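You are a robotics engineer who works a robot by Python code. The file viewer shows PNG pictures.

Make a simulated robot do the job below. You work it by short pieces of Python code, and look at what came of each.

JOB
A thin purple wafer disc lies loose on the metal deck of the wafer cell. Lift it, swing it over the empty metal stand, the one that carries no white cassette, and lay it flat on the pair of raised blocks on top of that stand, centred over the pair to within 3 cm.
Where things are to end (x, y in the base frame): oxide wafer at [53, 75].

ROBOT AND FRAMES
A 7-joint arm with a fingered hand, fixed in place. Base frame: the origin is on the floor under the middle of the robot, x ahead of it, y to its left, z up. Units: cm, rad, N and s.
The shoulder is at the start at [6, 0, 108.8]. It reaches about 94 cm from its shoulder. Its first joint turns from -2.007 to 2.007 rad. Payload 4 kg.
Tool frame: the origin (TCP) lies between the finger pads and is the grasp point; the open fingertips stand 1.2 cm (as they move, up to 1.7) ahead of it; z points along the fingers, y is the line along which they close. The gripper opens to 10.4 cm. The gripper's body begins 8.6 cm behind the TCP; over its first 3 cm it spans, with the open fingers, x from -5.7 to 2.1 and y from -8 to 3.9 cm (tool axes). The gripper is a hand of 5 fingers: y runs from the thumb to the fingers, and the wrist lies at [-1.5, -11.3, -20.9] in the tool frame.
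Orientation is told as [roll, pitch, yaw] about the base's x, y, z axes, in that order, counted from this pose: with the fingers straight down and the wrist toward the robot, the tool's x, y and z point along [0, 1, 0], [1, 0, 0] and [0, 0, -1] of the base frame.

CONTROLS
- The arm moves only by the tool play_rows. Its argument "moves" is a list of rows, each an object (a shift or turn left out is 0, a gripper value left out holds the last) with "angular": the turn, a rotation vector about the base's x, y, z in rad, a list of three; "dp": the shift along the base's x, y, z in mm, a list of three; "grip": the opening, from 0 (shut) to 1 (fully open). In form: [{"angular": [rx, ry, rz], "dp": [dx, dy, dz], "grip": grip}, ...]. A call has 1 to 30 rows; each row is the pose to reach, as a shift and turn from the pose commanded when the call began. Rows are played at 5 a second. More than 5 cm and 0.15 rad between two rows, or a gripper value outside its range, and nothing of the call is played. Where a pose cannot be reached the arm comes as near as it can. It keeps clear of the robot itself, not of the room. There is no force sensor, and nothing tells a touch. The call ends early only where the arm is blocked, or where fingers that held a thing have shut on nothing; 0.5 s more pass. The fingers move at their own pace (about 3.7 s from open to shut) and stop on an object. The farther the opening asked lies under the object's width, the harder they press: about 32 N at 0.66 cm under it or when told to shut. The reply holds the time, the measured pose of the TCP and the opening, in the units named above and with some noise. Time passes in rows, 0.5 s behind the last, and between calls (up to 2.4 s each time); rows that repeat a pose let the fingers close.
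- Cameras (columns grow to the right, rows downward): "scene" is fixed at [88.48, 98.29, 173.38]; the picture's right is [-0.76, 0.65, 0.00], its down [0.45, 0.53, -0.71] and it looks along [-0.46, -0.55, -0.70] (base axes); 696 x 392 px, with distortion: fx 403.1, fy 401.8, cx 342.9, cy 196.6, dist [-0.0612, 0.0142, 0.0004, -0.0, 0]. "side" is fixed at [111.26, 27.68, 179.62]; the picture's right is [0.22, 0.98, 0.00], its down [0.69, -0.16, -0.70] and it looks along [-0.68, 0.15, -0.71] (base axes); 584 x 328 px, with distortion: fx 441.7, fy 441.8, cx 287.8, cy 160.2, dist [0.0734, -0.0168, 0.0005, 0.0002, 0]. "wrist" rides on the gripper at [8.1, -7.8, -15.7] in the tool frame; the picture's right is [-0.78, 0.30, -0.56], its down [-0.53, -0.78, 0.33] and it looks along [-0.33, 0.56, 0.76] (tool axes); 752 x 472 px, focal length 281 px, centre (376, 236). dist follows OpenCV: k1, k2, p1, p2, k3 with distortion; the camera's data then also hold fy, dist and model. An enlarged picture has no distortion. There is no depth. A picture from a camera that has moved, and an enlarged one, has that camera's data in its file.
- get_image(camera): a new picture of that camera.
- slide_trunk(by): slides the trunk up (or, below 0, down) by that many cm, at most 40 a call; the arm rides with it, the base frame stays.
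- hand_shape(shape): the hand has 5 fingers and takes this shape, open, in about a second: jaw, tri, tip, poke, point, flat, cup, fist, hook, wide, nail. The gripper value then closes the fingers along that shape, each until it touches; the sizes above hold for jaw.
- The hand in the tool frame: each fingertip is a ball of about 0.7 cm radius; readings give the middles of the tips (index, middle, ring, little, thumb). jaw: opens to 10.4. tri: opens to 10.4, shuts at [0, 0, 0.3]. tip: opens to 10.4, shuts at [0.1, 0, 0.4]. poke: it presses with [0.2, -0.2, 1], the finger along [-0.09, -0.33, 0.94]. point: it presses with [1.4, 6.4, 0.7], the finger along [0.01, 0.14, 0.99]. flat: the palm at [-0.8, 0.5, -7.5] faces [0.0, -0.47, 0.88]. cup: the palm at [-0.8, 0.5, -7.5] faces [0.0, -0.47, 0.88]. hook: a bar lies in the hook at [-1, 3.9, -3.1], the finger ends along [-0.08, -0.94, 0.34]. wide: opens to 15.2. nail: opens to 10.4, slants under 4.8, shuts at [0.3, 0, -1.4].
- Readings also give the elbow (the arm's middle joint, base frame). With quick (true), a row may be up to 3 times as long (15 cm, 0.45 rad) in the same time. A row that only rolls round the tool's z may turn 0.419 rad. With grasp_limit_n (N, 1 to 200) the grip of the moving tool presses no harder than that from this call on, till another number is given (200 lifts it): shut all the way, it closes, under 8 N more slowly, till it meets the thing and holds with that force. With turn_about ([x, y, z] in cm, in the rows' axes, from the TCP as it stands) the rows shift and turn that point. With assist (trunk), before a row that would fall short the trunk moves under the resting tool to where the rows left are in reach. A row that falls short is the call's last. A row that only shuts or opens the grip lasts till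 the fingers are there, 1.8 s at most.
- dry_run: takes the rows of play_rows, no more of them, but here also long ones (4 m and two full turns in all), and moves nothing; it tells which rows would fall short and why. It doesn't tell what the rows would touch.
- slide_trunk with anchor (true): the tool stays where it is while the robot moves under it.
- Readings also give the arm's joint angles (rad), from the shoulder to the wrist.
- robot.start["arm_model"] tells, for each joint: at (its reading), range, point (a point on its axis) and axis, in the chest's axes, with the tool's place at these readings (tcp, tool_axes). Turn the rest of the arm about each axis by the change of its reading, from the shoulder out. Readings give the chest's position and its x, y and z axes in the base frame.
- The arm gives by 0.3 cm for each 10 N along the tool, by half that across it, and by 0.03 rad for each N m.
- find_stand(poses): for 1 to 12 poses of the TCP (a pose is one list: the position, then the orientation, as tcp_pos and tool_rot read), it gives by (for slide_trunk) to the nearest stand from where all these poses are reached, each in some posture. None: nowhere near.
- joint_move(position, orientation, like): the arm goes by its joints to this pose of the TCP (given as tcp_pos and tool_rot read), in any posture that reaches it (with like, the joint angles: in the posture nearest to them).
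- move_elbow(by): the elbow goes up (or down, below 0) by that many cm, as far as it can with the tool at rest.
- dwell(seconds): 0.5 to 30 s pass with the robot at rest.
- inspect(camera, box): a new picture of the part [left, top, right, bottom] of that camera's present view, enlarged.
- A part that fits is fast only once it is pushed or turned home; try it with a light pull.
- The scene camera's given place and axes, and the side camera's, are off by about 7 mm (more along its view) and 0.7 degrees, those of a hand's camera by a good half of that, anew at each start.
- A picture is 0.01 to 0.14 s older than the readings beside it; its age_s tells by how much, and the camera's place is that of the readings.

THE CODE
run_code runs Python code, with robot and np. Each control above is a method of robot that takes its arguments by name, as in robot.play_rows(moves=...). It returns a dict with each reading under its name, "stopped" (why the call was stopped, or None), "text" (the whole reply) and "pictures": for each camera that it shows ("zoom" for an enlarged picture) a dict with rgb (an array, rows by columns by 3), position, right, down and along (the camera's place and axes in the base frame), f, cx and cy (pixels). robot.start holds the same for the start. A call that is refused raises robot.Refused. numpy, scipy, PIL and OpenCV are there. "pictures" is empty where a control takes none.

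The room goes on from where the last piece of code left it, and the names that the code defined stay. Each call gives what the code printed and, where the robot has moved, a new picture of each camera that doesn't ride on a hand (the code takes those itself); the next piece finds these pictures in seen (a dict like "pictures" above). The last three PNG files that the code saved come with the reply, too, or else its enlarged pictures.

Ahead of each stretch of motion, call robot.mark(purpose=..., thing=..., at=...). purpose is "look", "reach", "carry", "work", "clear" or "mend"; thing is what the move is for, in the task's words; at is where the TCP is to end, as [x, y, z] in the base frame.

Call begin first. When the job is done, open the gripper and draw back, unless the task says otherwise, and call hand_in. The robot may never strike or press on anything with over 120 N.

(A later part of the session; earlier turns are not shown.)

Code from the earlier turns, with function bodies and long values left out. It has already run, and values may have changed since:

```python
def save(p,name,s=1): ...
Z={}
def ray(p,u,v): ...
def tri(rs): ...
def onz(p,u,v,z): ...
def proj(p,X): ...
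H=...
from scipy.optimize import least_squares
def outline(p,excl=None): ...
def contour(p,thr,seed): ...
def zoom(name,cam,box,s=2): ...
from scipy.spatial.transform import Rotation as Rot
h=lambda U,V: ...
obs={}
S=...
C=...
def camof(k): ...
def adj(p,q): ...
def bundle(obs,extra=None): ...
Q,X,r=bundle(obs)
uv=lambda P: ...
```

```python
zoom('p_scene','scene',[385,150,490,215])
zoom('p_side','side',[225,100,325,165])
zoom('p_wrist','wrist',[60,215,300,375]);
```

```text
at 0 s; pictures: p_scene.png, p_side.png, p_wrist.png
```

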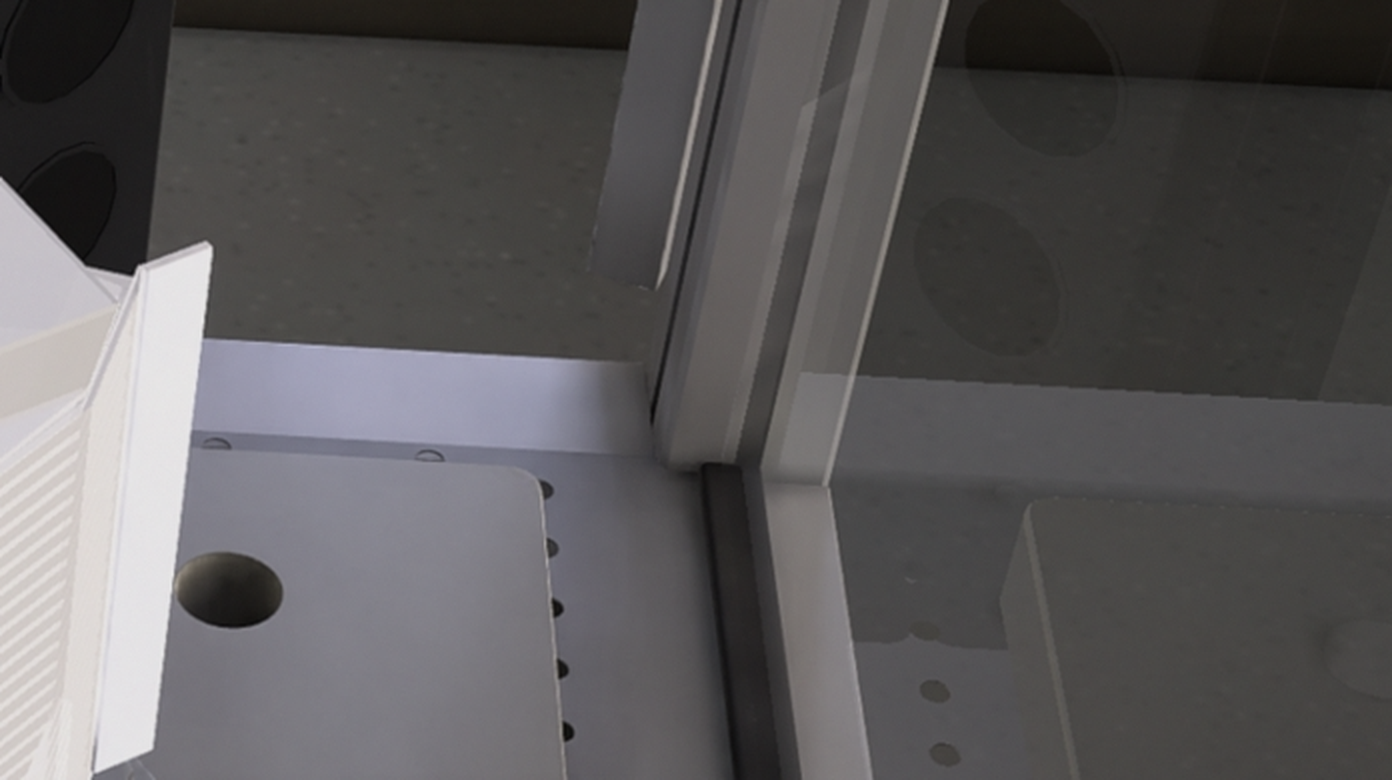

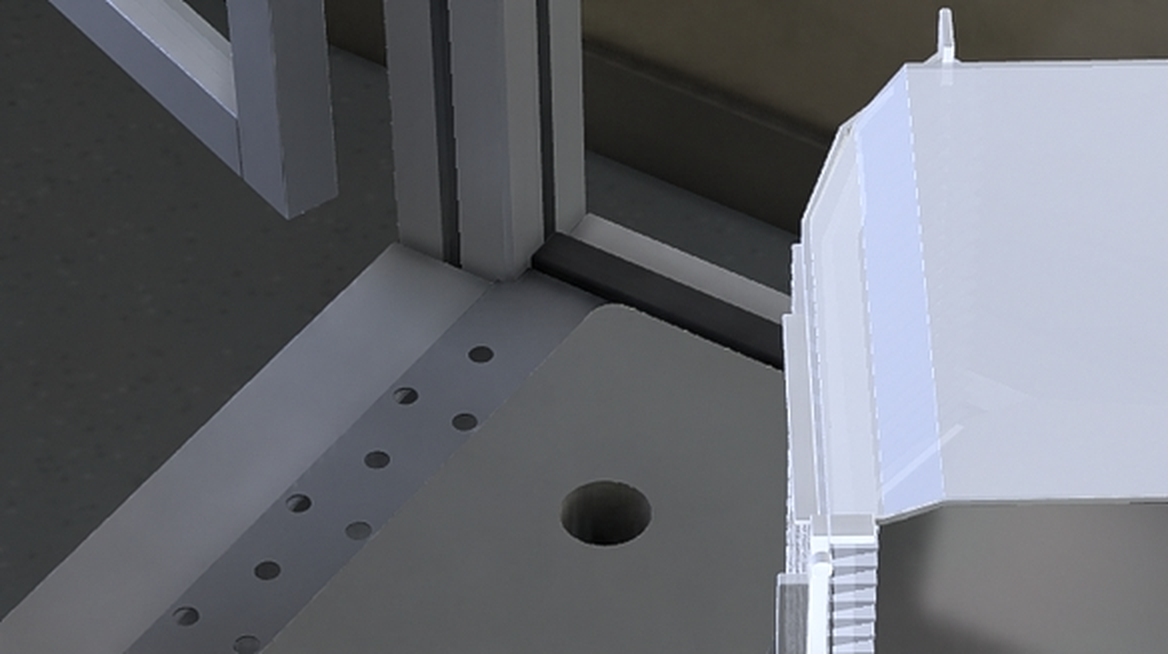

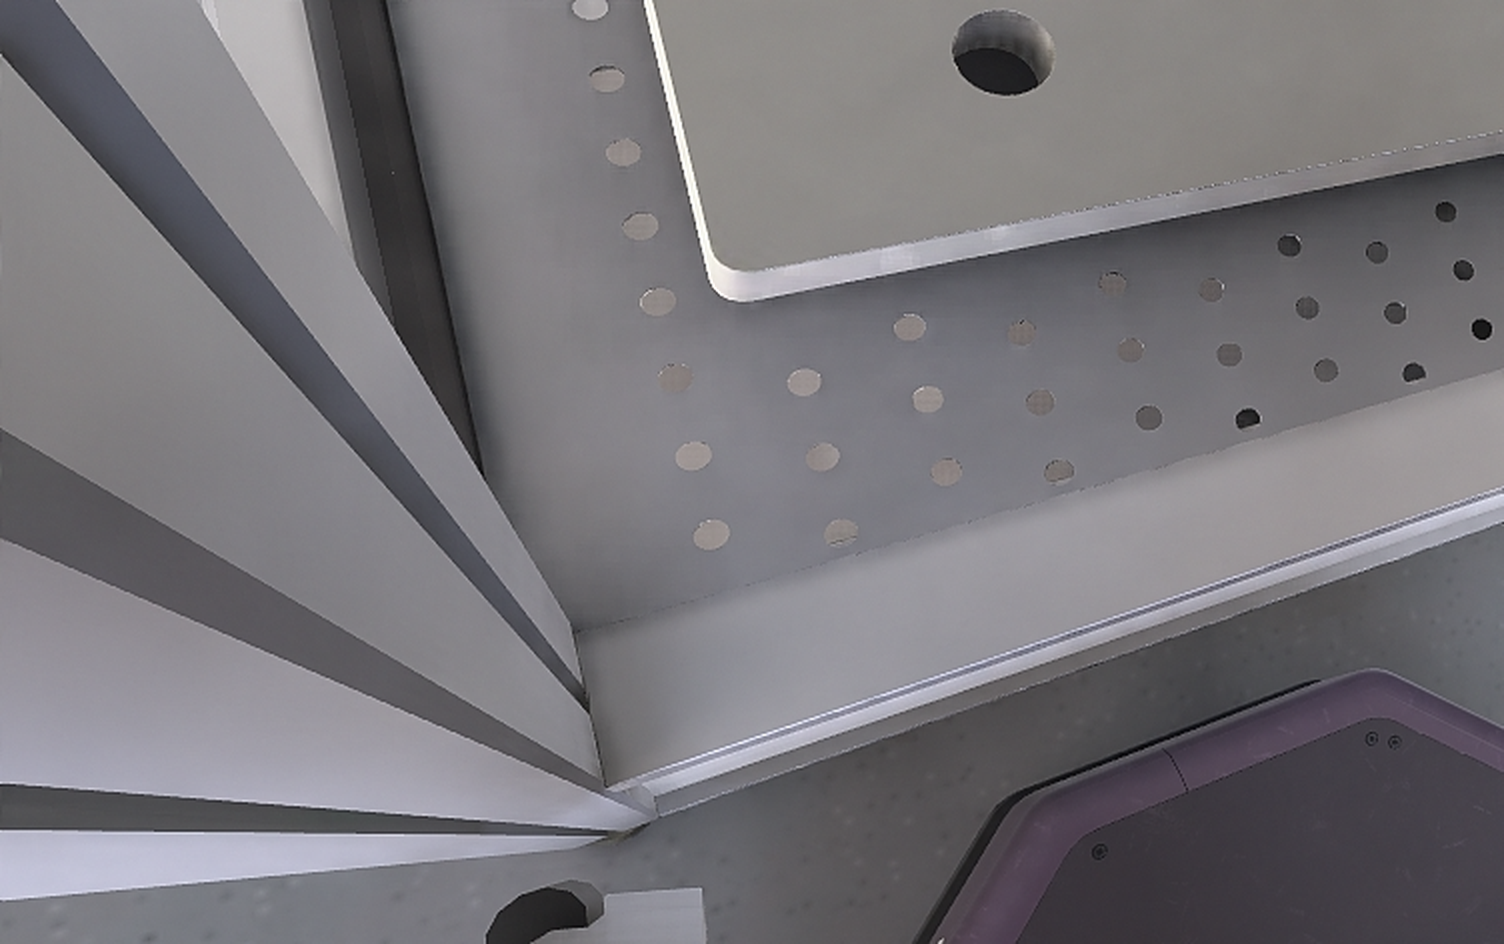

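```python
zoom('h_scene','scene',[360,0,460,75])
zoom('h_side','side',[160,0,250,55])
zoom('h_wrist','wrist',[290,170,560,420]);
```

```text
at 0 s; pictures: h_scene.png, h_side.png, h_wrist.png
```

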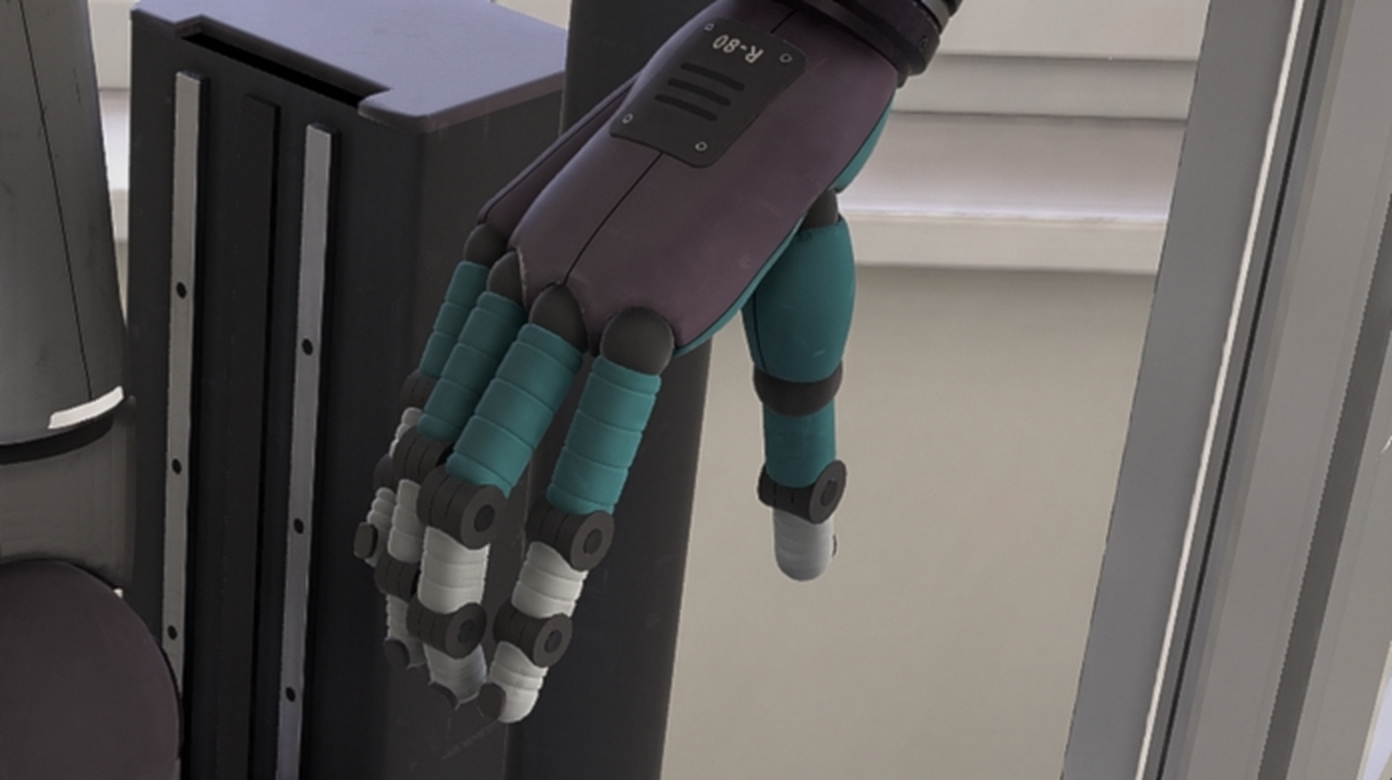

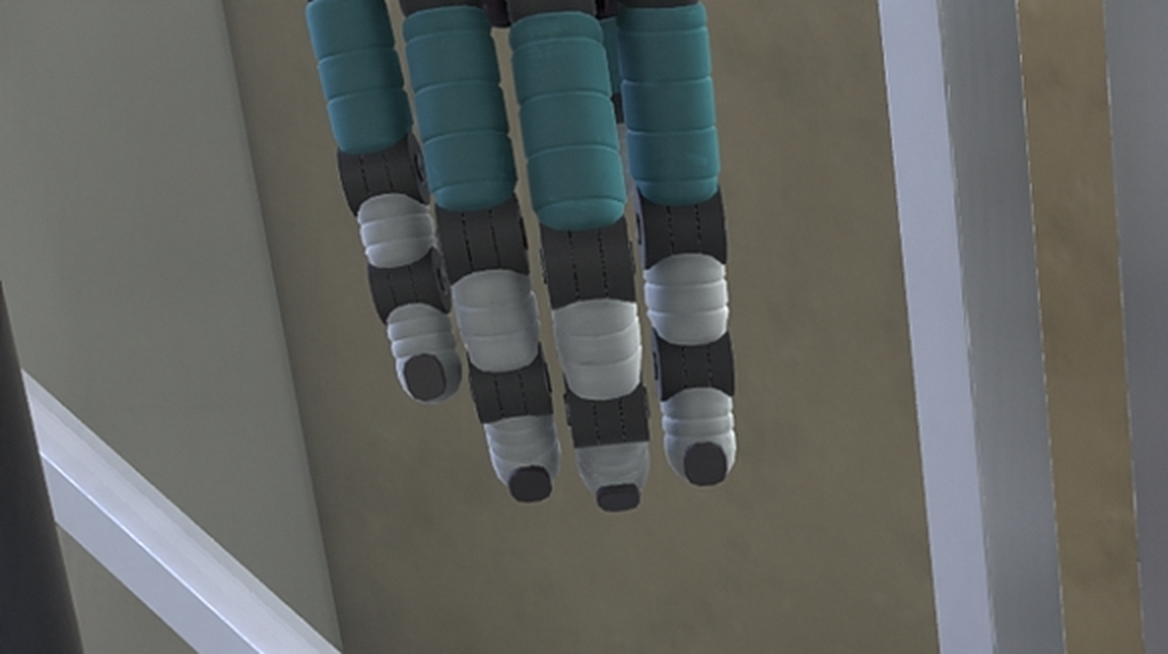

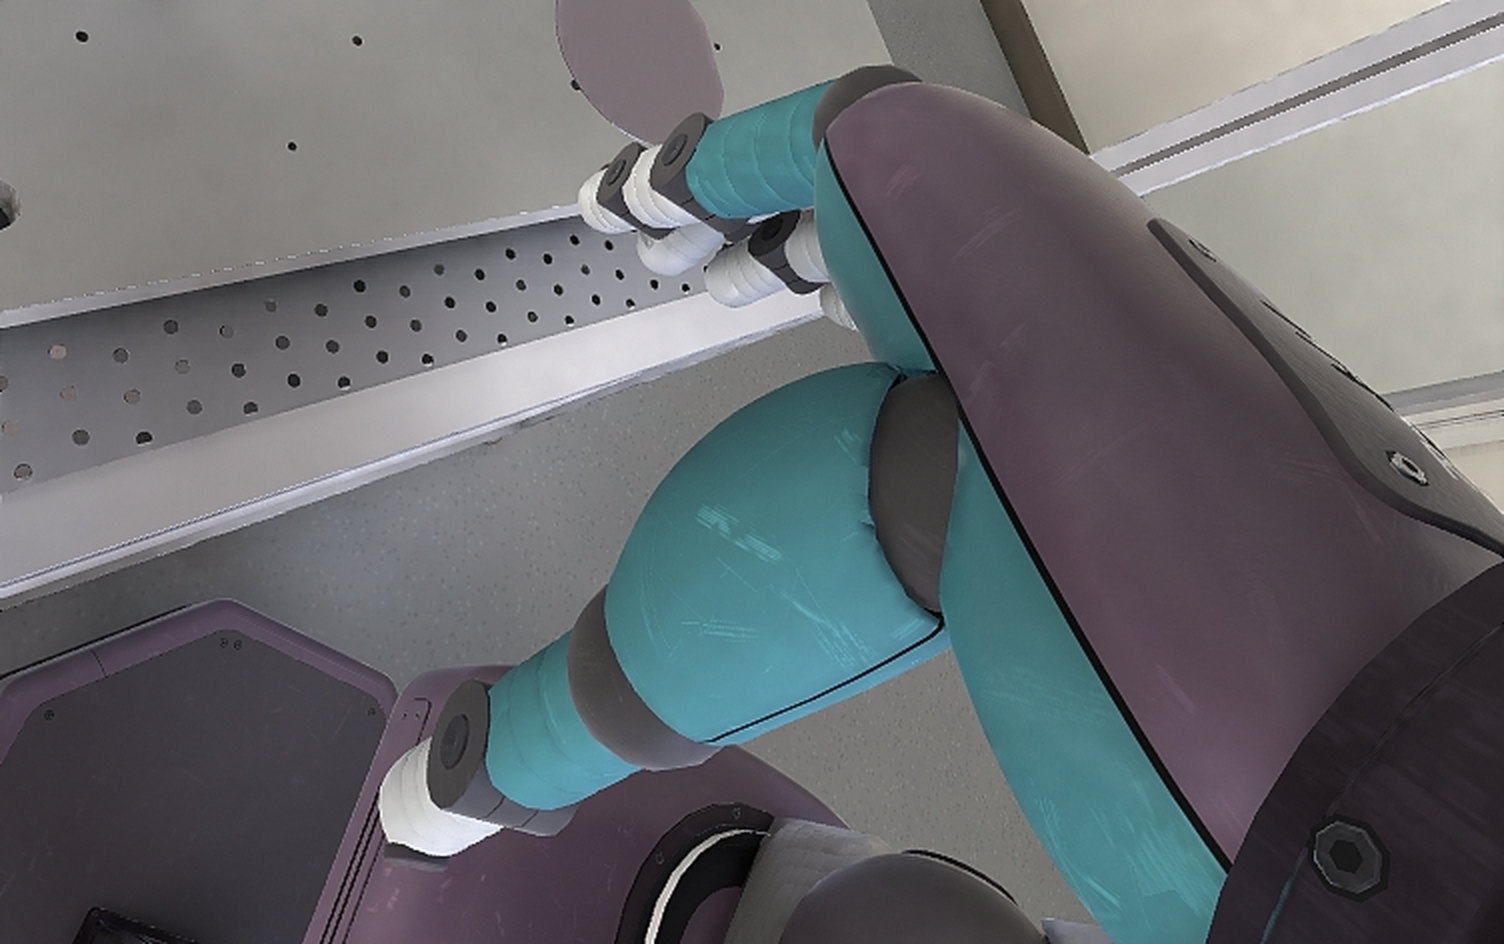

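```python
def add(n,**k): obs[n]=[(a,h(*b)) for a,b in k.items()]
add('p1',p_side=(481,354),p_wrist=(711,534))
add('p2',p_side=(405,396),p_wrist=(841,532),p_scene=(429,458))
add('p3',p_side=(464,422),p_wrist=(822,457))
add('p4',p_side=(377,459),p_wrist=(946,472))
add('p5',p_side=(298,503),p_wrist=(1058,470),p_scene=(216,446))
add('hbig',p_scene=(229,590),p_side=(606,513),p_wrist=(1003,52))
add('post',p_side=(398,243),p_wrist=(606,787),p_scene=(643,362))
add('gasket',p_side=(533,257),p_scene=(703,463))
add('f_idx_pip',h_scene=(592,540),h_wrist=(676,150))
add('f_idx_dip',h_scene=(552,640),h_wrist=(617,170))
add('f_th_ip',h_scene=(829,492),h_wrist=(453,741))
obs.pop('ctb2',None)
Q,X,r=bundle(obs)
print(Q,r.cost)
for n in X:
    if n[0] in 'pgfhbc':print(n,X[n].round(2),uv(X[n]).round(2))
A=lambda k:adj(Z[k],Q[camof(k)])
zd=X['h0'][2]
a=uv(onz(A('p_scene'),*h(566,778),zd));b=uv(onz(A('p_scene'),*h(1080,778),zd));print('deck left edge, mirror',a,b,(a+b)/2)
print('edge side',[uv(onz(A('w_side'),*q,zd)) for q in [(0,262),(255,0)]])
print('edge scene',[uv(onz(A('w_scene'),*q,zd)) for q in [(0,52),(605,86)]])
print('edge wrist',[uv(onz(A('p_wrist'),*h(*q),zd)) for q in [(760,270),(1500,132)]],[uv(onz(A('e2'),*q,zd)) for q in [(0,183),(368,113)]])
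print('deck right', [uv(onz(adj(P_scene,Q[0]),u/2,v/2,zd)) for u,v in [(322,350),(60,784)]])
# stand outline
for nm,z,pts in [('lowerplate',X['scr1'][2],[(211,68),(600,51),(815,87),(830,130),(940,695),(948,765)]),('base',X['scr1'][2]-0.6,[(209,52),(585,36),(835,97),(1025,195),(1130,645)])]:
    print(nm,[uv(onz(A('b_scene'),*h(*q),z)).round(2) for q in pts])
print('cass top',[uv(onz(A('c_scene'),*h(*q),121.3)).round(1) for q in [(392,126),(555,72),(630,52),(720,42),(812,55),(848,47),(990,193),(955,205),(930,268),(868,318),(798,362),(625,425)]])
print('stand1 base',[uv(onz(A('c_scene'),*h(*q),106)).round(1) for q in [(973,472),(937,555),(843,638),(643,727)]])
print('cass2 top',[uv(onz(adj(P_scene,Q[0]),u/2,v/2,121.3)).round(1) for u,v in [(680,638),(770,665),(820,695),(850,725),(875,768),(895,772)]])
```

```text
[[ 0.157  0.082  0.758  0.003 -0.002  0.002]
 [-0.02   0.113 -0.463 -0.002  0.005  0.002]
 [ 0.024 -0.027 -0.139 -0.002 -0.003 -0.001]] 270.1357214243591
h0 [62.59 12.3  91.45] [ 52.96 -35.56  91.45]
h1 [62.77 23.69 91.46] [ 61.13 -27.63  91.46]
h2 [50.43 21.7  91.46] [ 51.   -20.32  91.46]
h3 [61.   30.58 91.45] [ 64.76 -21.51  91.45]
h4 [54.46 31.59 91.45] [ 60.85 -16.18  91.45]
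h5 [53.19 36.11 91.44] [ 63.14 -12.08  91.44]
h6 [51.16 37.4  91.45] [62.62 -9.73 91.45]
blk1bo [ 49.47  72.6  107.41] [ 86.32  16.36 107.41]
blk1bi [ 50.93  74.46 107.43] [ 88.66  16.63 107.43]
blk1fi [ 53.62  72.39 107.42] [ 89.1   13.27 107.42]
blk1fn [ 52.66  71.18 107.42] [ 87.57  13.09 107.42]
blk1no [ 51.04  71.37 107.41] [ 86.56  14.38 107.41]
blk2bi [ 53.67  78.03 107.43] [ 93.13  17.23 107.43]
blk2fi [ 56.34  75.94 107.41] [ 93.54  13.86 107.41]
blk2bo [ 55.15  79.89 107.43] [ 95.48  17.5  107.43]
blk2no [ 56.69  78.71 107.43] [ 95.74  15.57 107.43]
blk2fn [ 57.32  77.21 107.42] [ 95.13  14.06 107.42]
cfin1 [ 39.03  49.61 121.04] [ 62.68   7.48 121.04]
cfin2 [ 40.93  58.5  121.07] [ 70.3   12.42 121.07]
ctb1 [ 41.4   48.15 121.63] [ 63.32   4.77 121.63]
ctf1 [ 54.19  45.45 121.75] [ 70.45  -6.18 121.75]
ctf2 [ 56.25  56.33 121.55] [ 79.61   0.06 121.55]
hbig [22.77 45.25 91.45] [48.09 15.9  91.45]
cc2 [ 57.28  58.7  121.26] [ 82.01   1.01 121.26]
cc1 [ 53.95  42.84 121.27] [ 68.44  -7.85 121.27]
hx1 [53.32 51.54 91.46] [74.15 -1.26 91.46]
p1 [ 9.07 44.08 85.67] [37.58 24.75 85.67]
p2 [10.44 41.43 85.65] [36.67 21.91 85.65]
p3 [11.99 42.99 85.64] [38.88 21.92 85.64]
p4 [13.05 40.06 85.66] [37.55 19.1  85.66]
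p5 [14.45 37.43 85.68] [36.69 16.25 85.68]
post [ 2.89 42.46 85.39] [32.07 27.98 85.39]
gasket [ 5.34 46.51 86.03] [36.67 29.11 86.03]
f_idx_pip [ 14.67  33.13 129.15] [ 33.8   13.05 129.15]
f_idx_dip [ 15.6   32.95 126.75] [ 34.33  12.27 126.75]
f_th_ip [  4.87  32.57 127.4 ] [ 26.47  19.59 127.4 ]
deck left edge, mirror [53.742 23.635 91.453] [52.759 35.571 91.453] [53.25  29.603 91.453]
edge side [array([ 42.88 , -42.414,  91.453]), array([ 42.974, -19.477,  91.453])]
edge scene [array([ 42.906, -51.034,  91.453]), array([ 42.95 , -14.504,  91.453])]
edge wrist [array([43.067, 22.714, 91.453]), array([42.997,  1.934, 91.453])] [array([42.968,  3.369, 91.453]), array([ 42.964, -16.83 ,  91.453])]
deck right [array([ 43.353, -57.322,  91.453]), array([109.165, -57.557,  91.453])]
lowerplate [array([ 84.36,   3.01, 106.47]), array([ 83.29,  10.9 , 106.47]), array([ 83.82,  15.25, 106.47]), array([ 84.84,  15.52, 106.47]), array([ 96.8 ,  17.13, 106.47]), array([ 98.11,  17.21, 106.47])]
base [array([ 83.54,   2.9 , 105.87]), array([ 82.5 ,  10.62, 105.87]), array([ 83.6 ,  15.72, 105.87]), array([ 85.65,  19.43, 105.87]), array([ 95.22,  20.72, 105.87])]
cass top [array([ 68.7,  -7.8, 121.3]), array([ 65.3,  -2.7, 121.3]), array([ 63.9,  -0.2, 121.3]), array([ 63.1,   3. , 121.3]), array([ 63.6,   6.2, 121.3]), array([ 63. ,   7.5, 121.3]), array([ 70.6,  12.4, 121.3]), array([ 71.3,  11.3, 121.3]), array([ 74.4,  10.5, 121.3]), array([ 76.9,   8.5, 121.3]), array([ 79. ,   6.5, 121.3]), array([ 82.1,   1.4, 121.3])]
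stand1 base [array([ 68.8,  13.2, 106. ]), array([ 73.1,  11.8, 106. ]), array([ 77.3,   8.5, 106. ]), array([ 81.8,   1.8, 106. ])]
cass2 top [array([103.5,   4.1, 121.3]), array([105. ,  10.5, 121.3]), array([106.9,  13.8, 121.3]), array([108.8,  15.7, 121.3]), array([111.5,  17.1, 121.3]), array([111.7,  18.3, 121.3])]
at 0 s; pictures: none, as the robot has not moved
```

```python
from scipy.optimize import minimize
s2=2**.5
U=np.array([1,1,0])/s2;V=np.array([-1,1,0])/s2;ZZ=np.array([0,0,1.])
xy=lambda u,v,z:U*u+V*v+ZZ*z
M_uv=np.array([U,V,ZZ])
def sd_poly(P,poly):
    poly=np.array(poly,float);a=poly;b=np.roll(poly,-1,0);e=b-a
    w=P[:,None,:2]-a[None];t=np.clip((w*e).sum(2)/(e*e).sum(1),0,1)
    d=np.linalg.norm(w-t[...,None]*e,axis=2).min(1)
    cr=e[None,:,0]*w[...,1]-e[None,:,1]*w[...,0]
    ins=(cr>0).all(1)|(cr<0).all(1)
    return np.where(ins,-d,d)
def sd_prism(P,poly,z1):
    d=sd_poly(P,poly);dz=P[:,2]-z1
    return np.where((d>0)|(dz>0),np.hypot(np.maximum(d,0),np.maximum(dz,0)),np.maximum(d,dz))
cas1=[(68.3,-8.5),(64.8,-3),(63.5,-.2),(62.7,3),(62.6,7.5),(70.5,12.6),(74.4,10.7),(77,8.7),(79.4,6.8),(82.8,1.3)]
cas2=[(103.2,4),(104.6,10.6),(106.7,14),(111.5,18.4),(120,15),(120,-2)]
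st1=[(68,-9),(61,5),(61,8.3),(68.8,13.4),(73.1,12),(77.3,8.8),(82.5,1.6)]
low=[(84.3,3),(83.3,10.9),(83.8,15.35),(98.2,17.3),(99.9,13.1),(100.9,5.2)]
base=[(83.5,2.9),(82.5,10.6),(83.6,15.7),(85.65,19.4),(95.2,20.7),(98.2,17.7),(100.7,13),(101.7,5.3)]
mid=[(85.55,13.2),(85.04,17),(86.18,18.7),(94.97,19.9),(96.6,18.5),(97.1,14.7),(93.07,10.1),(90.57,9.85)]
def clear(P): # P in uvz
    return {'cas1':sd_prism(P,cas1,121.7),'cas2':sd_prism(P,cas2,121.7),'glass':29.4-P[:,1],'st1':sd_prism(P,st1,107),'deck':P[:,2]-91.45}
def clear_stand(P):
    return np.min([sd_prism(P,low,106.47),sd_prism(P,base,105.9),sd_prism(P,mid,106.92)],0)
W=np.array([-1.5,-11.3,-20.9]);ax=np.array([0,.6017,.7987])
tips=np.array([[.6,.7,.4,.7],[-1.1,.7,.4,.7],[-2.7,.8,0,.7],[-4.2,1,-1.2,.7],[0,-.8,.3,.75],[.7,1.7,-.7,.8],[-1.1,1.9,-.5,.8],[-2.8,1.8,-1,.8]])
body=[[.9,3,-2.9,.9],[-1.1,3.3,-2.6,.9],[-3,3,-3,.9],[-4.7,2.6,-3.8,.9],[1.2,2.3,-7,1.3],[-1.5,2.5,-7,1.3],[-4.6,1.5,-7.3,1.3],[.6,0,-8.5,1.7],[-4,0,-8.5,1.7],[.3,-3.3,-4,1.2],[.3,-3.3,-7,1.6]]
body+=[[*(W+ax*s),r] for s,r in[(0,4.3),(3,4),(6,3.5),(9,3.3),(12,3.3)]]+[[8.5,-8.4,-16.5,2.3]]
body=np.array(body)
SH=uv([6,0.1,0])[:2]
def Rhand(th,psi,rho,up=True):  # columns: tool axes in uvz
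    R0=np.array([[0,-1,0],[0,0,-1],[1,0,0]]).T if up else np.array([[0,1,0],[0,0,1],[1,0,0]]).T
    return Rot.from_euler('ZYX',[psi,th,rho]).as_matrix()@R0
def solve(up,ctr,margin,reach=69.5,n=30):
    out=[];rng=np.random.default_rng(0)
    def pose(x):
        th,psi,rho,al=x
        T=np.array([ctr[0]-6.3*np.cos(al),ctr[1]-6.3*np.sin(al),107.8]);return T,Rhand(th,psi,rho,up)
    def con(x):
        T,R=pose(x);P=T+body[:,:3]@R.T;c=clear(P)
        w=T+R@W
        return np.r_[np.concatenate([c[k]-body[:,3]-margin for k in c]),reach-np.linalg.norm(w[:2]-SH),1.2-abs(x[3]-x[1])]
    for i in range(n):
        r=minimize(lambda x:1-abs(pose(x)[1][2,1]),rng.uniform([-.2,-.7,-.8,-1],[.9,.7,.8,1]),constraints={'type':'ineq','fun':con},method='SLSQP')
        if r.success and con(r.x).min()>-0.01: out.append((round(float(np.degrees(np.arccos(1-r.fun)))),tuple(np.degrees(r.x).round().tolist())))
    return sorted(set(out))[:4]
for up in(True,False):
    for ctr in[(90.8,15.4),(89.8,15.4)]:
        print(up,ctr,solve(up,ctr,1.2))
```

```text
True (90.8, 15.4) [(9, (-3.0, -25.0, 8.0, 4.0)), (29, (11.0, 10.0, -27.0, -59.0)), (30, (21.0, 21.0, -23.0, -48.0)), (34, (29.0, 17.0, -19.0, -7.0))]
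True (89.8, 15.4) [(2, (-1.0, -22.0, 2.0, 4.0)), (29, (14.0, 10.0, -25.0, -59.0)), (30, (21.0, 16.0, -22.0, -52.0)), (30, (24.0, 21.0, -20.0, -48.0))]
False (90.8, 15.4) [(9, (-3.0, -25.0, -172.0, 4.0)), (16, (-1.0, -35.0, -16.0, 34.0)), (26, (336.0, -12.0, 170.0, -2.0)), (29, (-190.0, -151.0, -387.0, -82.0))]
False (89.8, 15.4) [(2, (-1.0, -22.0, -178.0, 4.0)), (19, (-2.0, -37.0, -19.0, 32.0)), (30, (21.0, 16.0, 158.0, -52.0)), (35, (27.0, -9.0, -23.0, -27.0))]
at 0 s; pictures: none, as the robot has not moved
```

```python
AM=robot.start['arm_model']
Rref=np.array([[0,1,0],[1,0,0],[0,0,-1.]]).T
def R_of(rot): return Rot.from_euler('xyz',rot).as_matrix()@Rref
def rot_of(R): return Rot.from_matrix(R@Rref.T).as_euler('xyz')
def RB(th,psi,rho=0): return M_uv.T@Rhand(*np.radians([th,psi,rho]))
def fk(q,chest=np.array([-0.09,0.25,108.69]),full=False):
    R=np.eye(3);t=np.zeros(3);pts=[];axs=[]
    for i in range(7):
        a=np.array(AM['axis'][i]);a/=np.linalg.norm(a);p=np.array(AM['point'][i])
        pts.append(R@p+t+chest);axs.append(R@a)
        Ri=Rot.from_rotvec(a*(q[i]-AM['at'][i])).as_matrix()
        t=t+R@(p-Ri@p);R=R@Ri
    T=R@np.array(AM['tcp'])+t+chest;Rt=R@np.array(AM['tool_axes']).T
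    return (T,Rt,np.array(pts),np.array(axs)) if full else (T,Rt)
cmdT=np.array(robot.start['tcp_pos']);cmdR=R_of([0,0,0])
def rows_of(poses):
    out=[]
    for p in poses:
        d={'dp':((p[0]-cmdT)*10).round(3).tolist(),'angular':Rot.from_matrix(p[1]@cmdR.T).as_rotvec().round(5).tolist()}
        if len(p)>2 and p[2] is not None:d['grip']=float(p[2])
        out.append(d)
    return out
chain=[(xy(30,0,125),R_of([0,0,-.4])),(xy(45,-27.7,100),RB(70,0)),(xy(45,-27.7,90),RB(70,0)),(xy(38,-27.7,90),RB(70,0)),(xy(35,-26,92),RB(8,-20)),(xy(40,-27.7,91.5),RB(8,-20)),(xy(42,-27.7,110),RB(8,-20)),(xy(65,-15,130),RB(0,-20)),(xy(84,15,128),RB(0,-20)),(xy(84,15,108),RB(0,-22))]
for n in [2,4,6,7,8,9,10]:
    r=robot.dry_run(moves=rows_of(chain[:n]));print(n,r['text'] if n>2 else r)
```

```text
2 {'stopped': None, 'text': 'every row is in reach\nfingertips at the last pose, as now bent (base frame): [[48.1, 7.9, 97.8], [46.8, 9.1, 97.7], [45.5, 10.2, 98.0], [44.1, 10.9, 99.9], [55.4, 16.1, 101.9]]', 'every row is in reach': '', 'fingertips at the last pose, as now bent (base frame)': [[48.1, 7.9, 97.8], [46.8, 9.1, 97.7], [45.5, 10.2, 98.0], [44.1, 10.9, 99.9], [55.4, 16.1, 101.9]], 'pictures': {}}
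4 every row is in reach
fingertips at the last pose, as now bent (base frame): [[43.1, 3.0, 87.8], [41.9, 4.1, 87.7], [40.6, 5.3, 88.0], [39.2, 6.0, 89.9], [50.4, 11.2, 91.9]]
6 every row is in reach
fingertips at the last pose, as now bent (base frame): [[47.7, 7.9, 85.8], [47.0, 9.4, 85.7], [46.0, 10.8, 85.7], [43.6, 11.4, 86.2], [48.8, 9.0, 97.4]]
7 every row is in reach
fingertips at the last pose, as now bent (base frame): [[49.1, 9.3, 104.3], [48.5, 10.8, 104.2], [47.4, 12.2, 104.2], [45.1, 12.8, 104.7], [50.2, 10.5, 115.9]]
8 every row is in reach
fingertips at the last pose, as now bent (base frame): [[57.1, 34.9, 124.3], [56.5, 36.4, 124.2], [55.4, 37.8, 124.2], [53.0, 38.4, 124.4], [56.8, 35.4, 136.0]]
9 would fall short: row 9 (row 9: joint 4 at its end (1 is at the shoulder); short by 4.3 cm and 0.0 rad; the last pose is in reach with the trunk moved by 10.0 cm; with assist the robot looks for a place from which the rows are in reach)
fingertips at the last pose, as now bent (base frame): [[49.3, 69.5, 122.3], [48.7, 71.1, 122.2], [47.6, 72.5, 122.2], [45.3, 73.0, 122.4], [49.0, 70.0, 134.0]]
10 would fall short: row 9, 10 (row 9: joint 4 at its end (1 is at the shoulder); short by 4.3 cm and 0.0 rad; another posture of the arm reaches the last pose; with assist the robot looks for a place from which the rows are in reach)
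fingertips at the last pose, as now bent (base frame): [[49.3, 69.5, 102.3], [48.7, 71.1, 102.2], [47.7, 72.5, 102.2], [45.4, 73.1, 102.4], [49.0, 70.0, 114.0]]
at 0 s; pictures: scene, side
```

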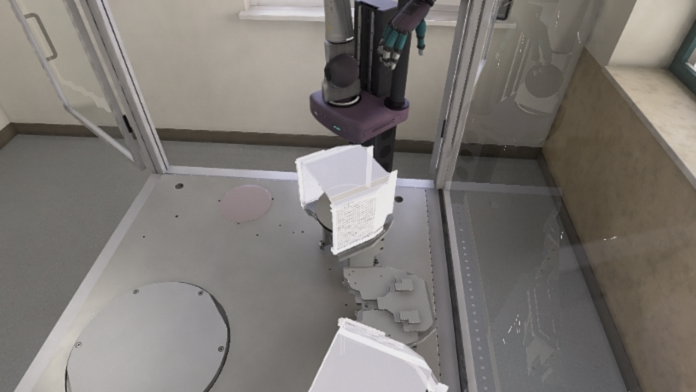

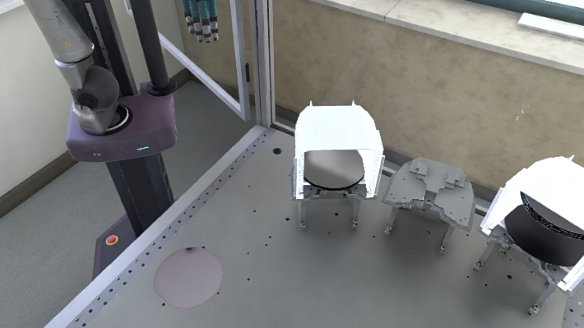

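```python
from scipy.spatial.transform import Slerp
last=robot.start
def play(poses,**kw):
    global cmdT,cmdR,last
    r=robot.play_rows(moves=rows_of(poses),**kw);last=r
    cmdT,cmdR=np.array(poses[-1][0]),poses[-1][1]
    print(r['text']);print('stopped',r['stopped'],'cmd',cmdT.round(2),'uv',uv(r['tcp_pos']).round(2),'err',(np.array(r['tcp_pos'])-cmdT).round(2),Rot.from_matrix(R_of(r['tool_rot'])@cmdR.T).as_rotvec().round(3))
    return r
def ease(n,a=0.25):
    t=(np.arange(n)+.5)/n;v=np.minimum(1,np.minimum(t,1-t)/a);s=np.cumsum(v);return s/s[-1]
def seg(T0,R0,T1,R1,n,pt=np.zeros(3),g0=None,g1=None,a=.25):
    sl=Slerp([0,1],Rot.from_matrix([R0,R1]));out=[]
    for s in ease(n,a):
        R=sl(min(s,1)).as_matrix();p=(T0+R0@pt)*(1-s)+(T1+R1@pt)*s
        out.append((p-R@pt,R,None if g0 is None else g0+(g1-g0)*s))
    return out
def steps(poses):
    P=[(cmdT,cmdR)]+list(poses)
    return max(np.linalg.norm(a[0]-b[0]) for a,b in zip(P,P[1:])),max(Rot.from_matrix(a[1]@b[1].T).magnitude() for a,b in zip(P,P[1:]))
o,d=ray(P_wrist,750,120);t=(34-uv(o)[0])/uv(d)[0];print('far post seen up to',uv(o+t*d))
thumb=np.array([-0.03,-5.95,0.21])
R1=RB(75,0);T1=xy(51.1,-27.7,97.5)-R1@thumb
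ps=seg(cmdT,cmdR,T1,R1,24,pt=W*0.6)
print(steps(ps))
for p in ps[::3]: print(p[0].round(1),'wrist',(p[0]+p[1]@W).round(1),'cam uv',uv(p[0]+p[1]@[8.1,-7.8,-15.7]).round(1))
dr=robot.dry_run(moves=rows_of(ps));print(dr['text'])
if 'every row' in dr['text']:
    robot.mark(purpose='reach',thing='purple wafer',at=T1.round(1).tolist())
    play(ps)
    p=robot.get_image(camera='wrist')['pictures']['wrist'];Z['wr1']=p;save(p,'wr1.png',2)
```

```text
far post seen up to [ 34.    -51.555 146.907]
(np.float64(3.3266666106994176), 0.13129314555612082)
[ 10.5  31.5 125.7] wrist [ -0.8  30.1 146.6] cam uv [ 30.1  26.  141.4]
[ 14.   29.6 123.6] wrist [  2.7  29.6 144.6] cam uv [ 32.8  21.8 139.6]
[ 20.8  25.7 119.3] wrist [ 10.5  28.4 140.5] cam uv [ 37.9  12.1 135.8]
[ 27.9  21.6 114.3] wrist [ 19.6  26.9 136. ] cam uv [ 42.4   0.9 131.3]
[ 34.4  18.1 109.3] wrist [ 29.   25.  131.5] cam uv [ 45.6 -10.2 126.6]
[ 40.8  15.3 104.3] wrist [ 38.7  22.5 126.9] cam uv [ 47.4 -20.8 121.8]
[47.  13.4 99.5] wrist [ 48.   19.7 122.5] cam uv [ 48.4 -30.  116.9]
[50.9 12.6 96.7] wrist [ 53.4  17.8 119.8] cam uv [ 48.7 -34.9 113.9]
every row is in reach
fingertips at the last pose, as now bent (base frame): [[48.2, 8.0, 94.4], [46.9, 9.2, 94.3], [45.6, 10.3, 94.7], [44.4, 11.1, 96.6], [55.7, 16.4, 97.5]]
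time_s: 6.0
tcp_pos: [51.6, 12.32, 96.14]
tool_rot: [0.002, 0.258, -2.354]
finger_gap: 10.37
shape: jaw
fingertips: [[0.58, 5.79, 0.28], [-1.18, 5.86, 0.45], [-2.75, 5.98, -0.05], [-4.22, 5.73, -1.87], [-0.03, -5.95, 0.21]]
joint angles: [-0.531, 0.66, -0.281, 1.449, -0.016, 1.393, 2.637]
elbow: [24.72, 10.89, 136.44]
joints allow a turn about the tool's z of: [1.222, -1.92]
trunk travel left (down, up): [-66.8, 32.2]
chest position: [0.12, 0.19, 108.86]
chest axes: [[1.0, 0.0, -0.0015], [0.0, 1.0, -0.0013], [0.0015, 0.0013, 1.0]]
stopped None cmd [51.64 12.42 96.16] uv [ 45.2  -27.78  96.14] err [-0.04 -0.1  -0.02] [-0.004  0.001  0.002]
at 6 s; pictures: scene, side, wr1.png
```

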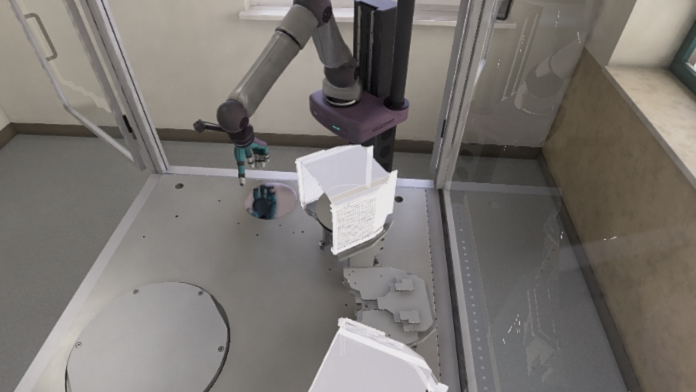

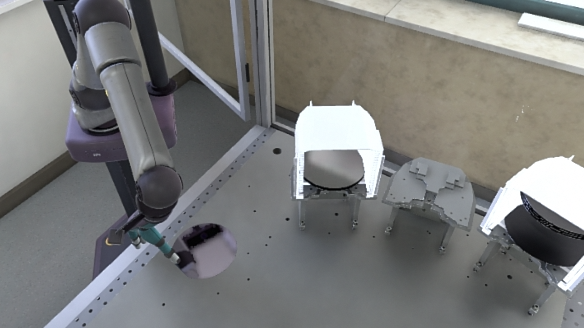

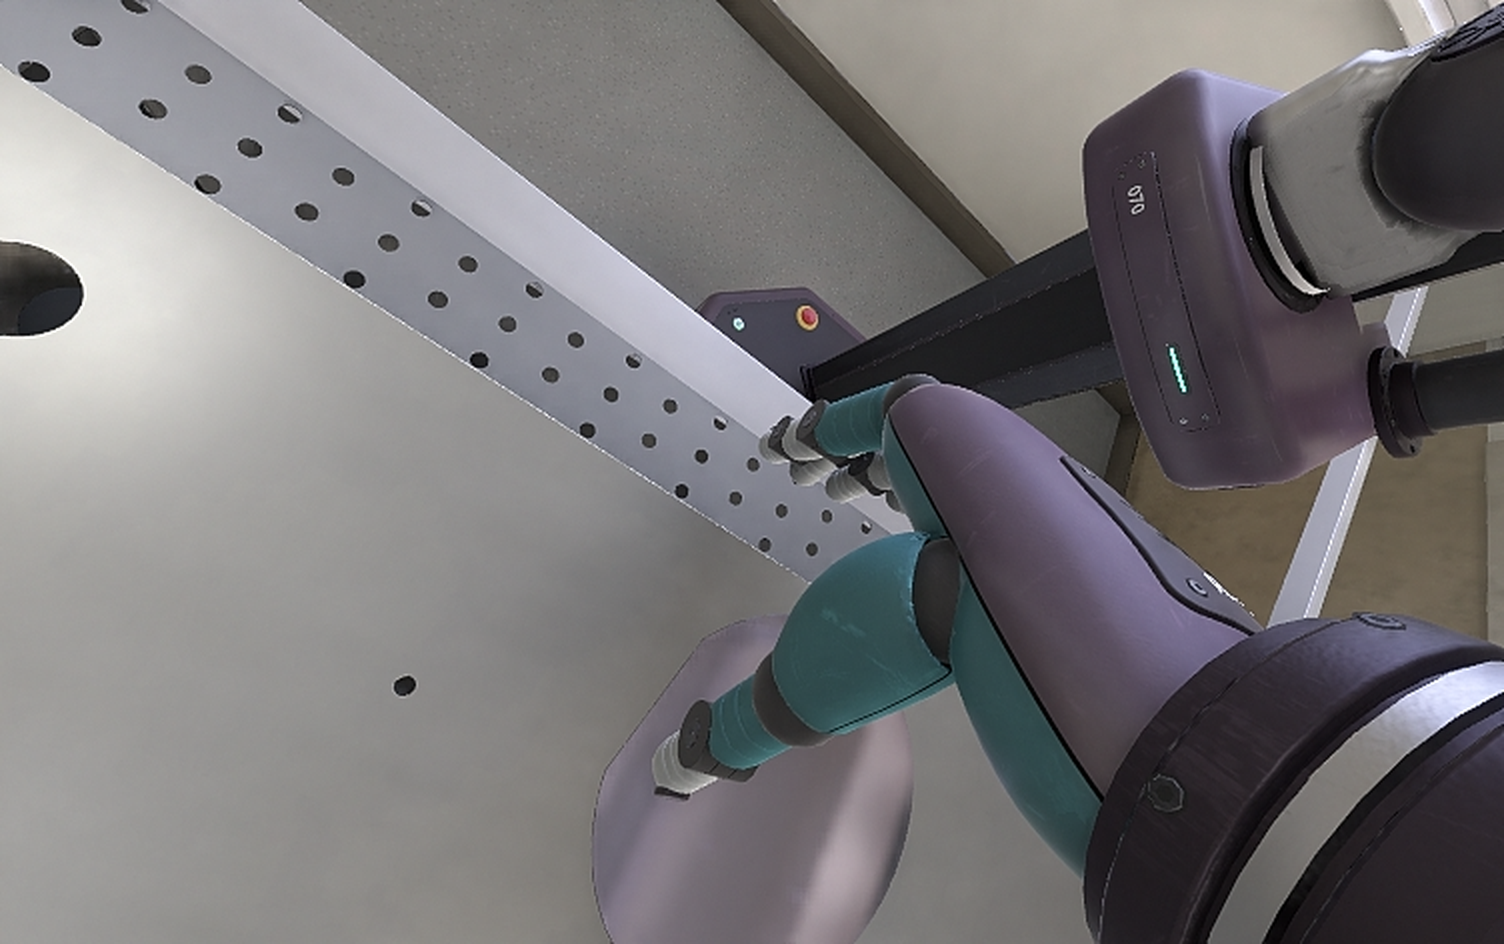

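```python
zoom('w2_scene','scene',[185,90,315,230])
zoom('w2_side','side',[95,160,250,310])
zoom('w2_wrist','wrist',[180,250,480,472]);
```

```text
at 6 s; pictures: w2_scene.png, w2_side.png, w2_wrist.png
```

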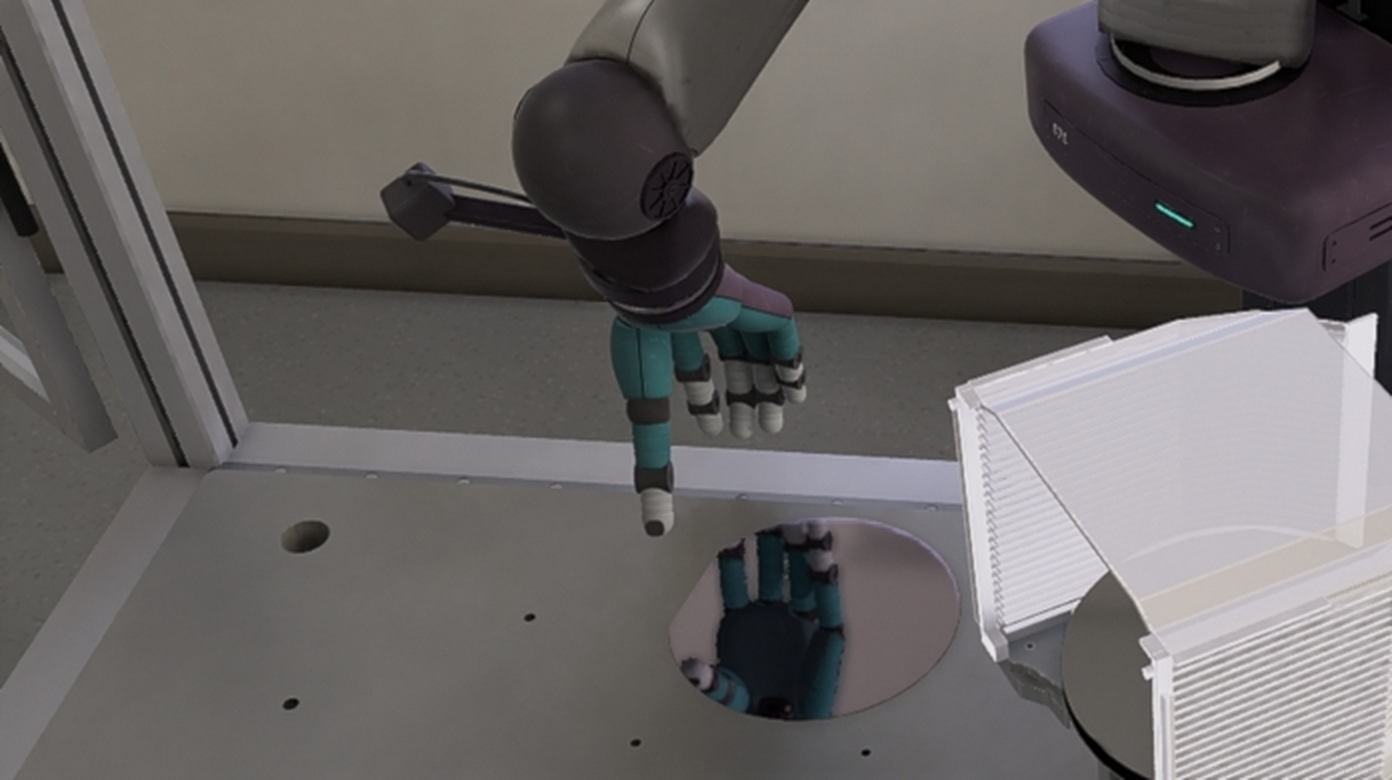

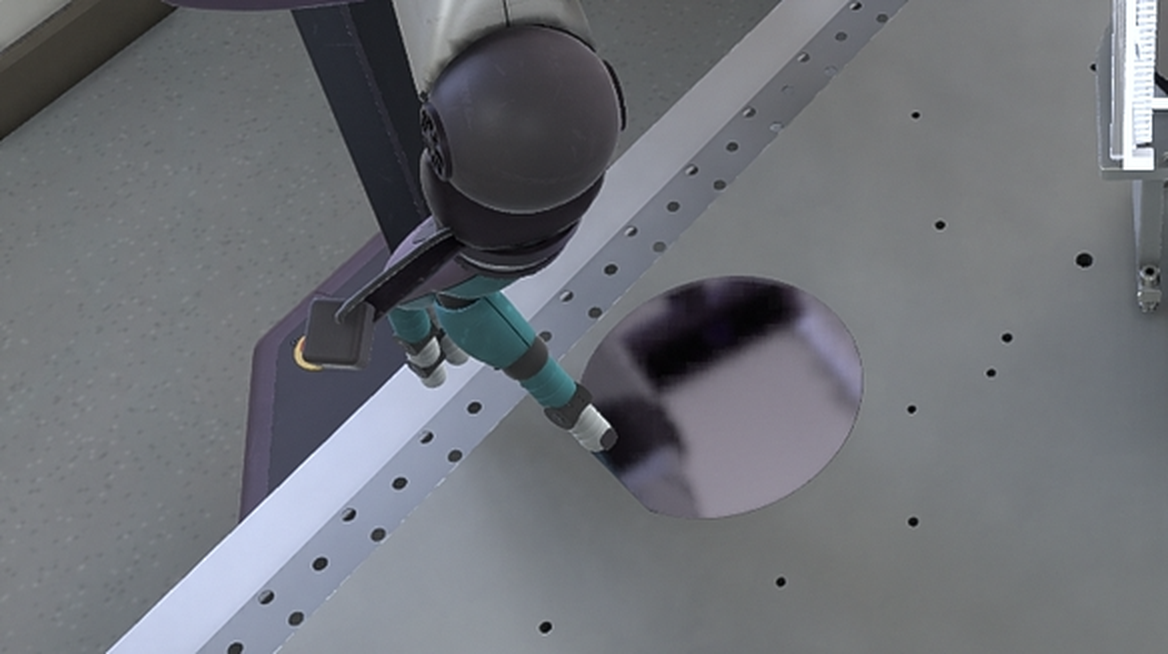

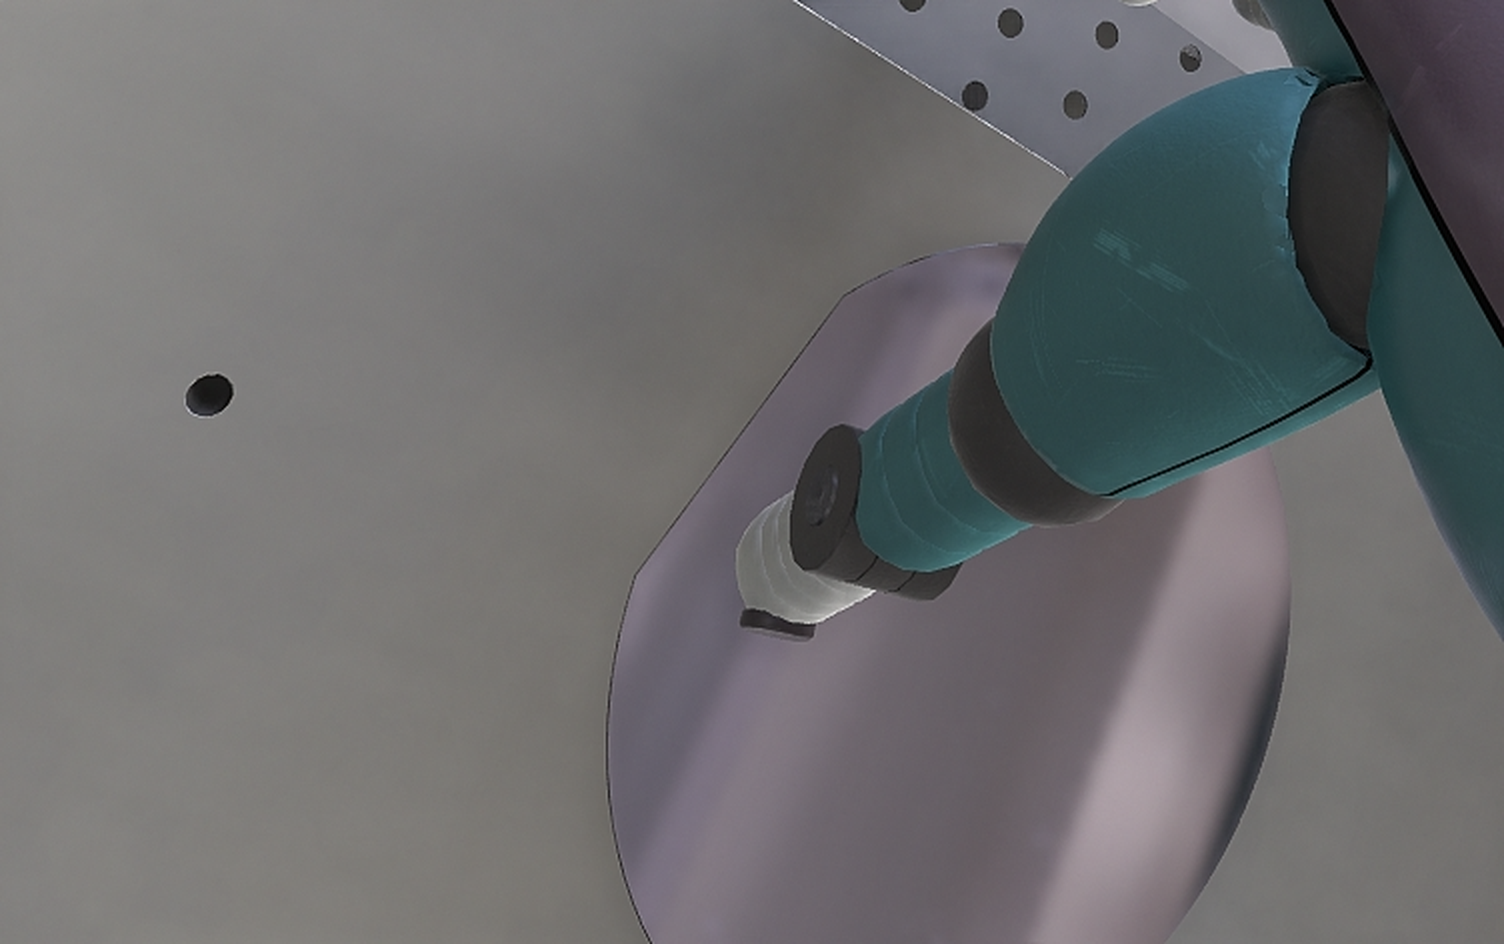

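```python
zoom('w3_scene','scene',[210,165,315,240])
zoom('w3_side','side',[150,210,280,310])
zoom('k_scene','scene',[188,92,278,150]);
```

```text
at 6 s; pictures: w3_scene.png, w3_side.png, k_scene.png
```

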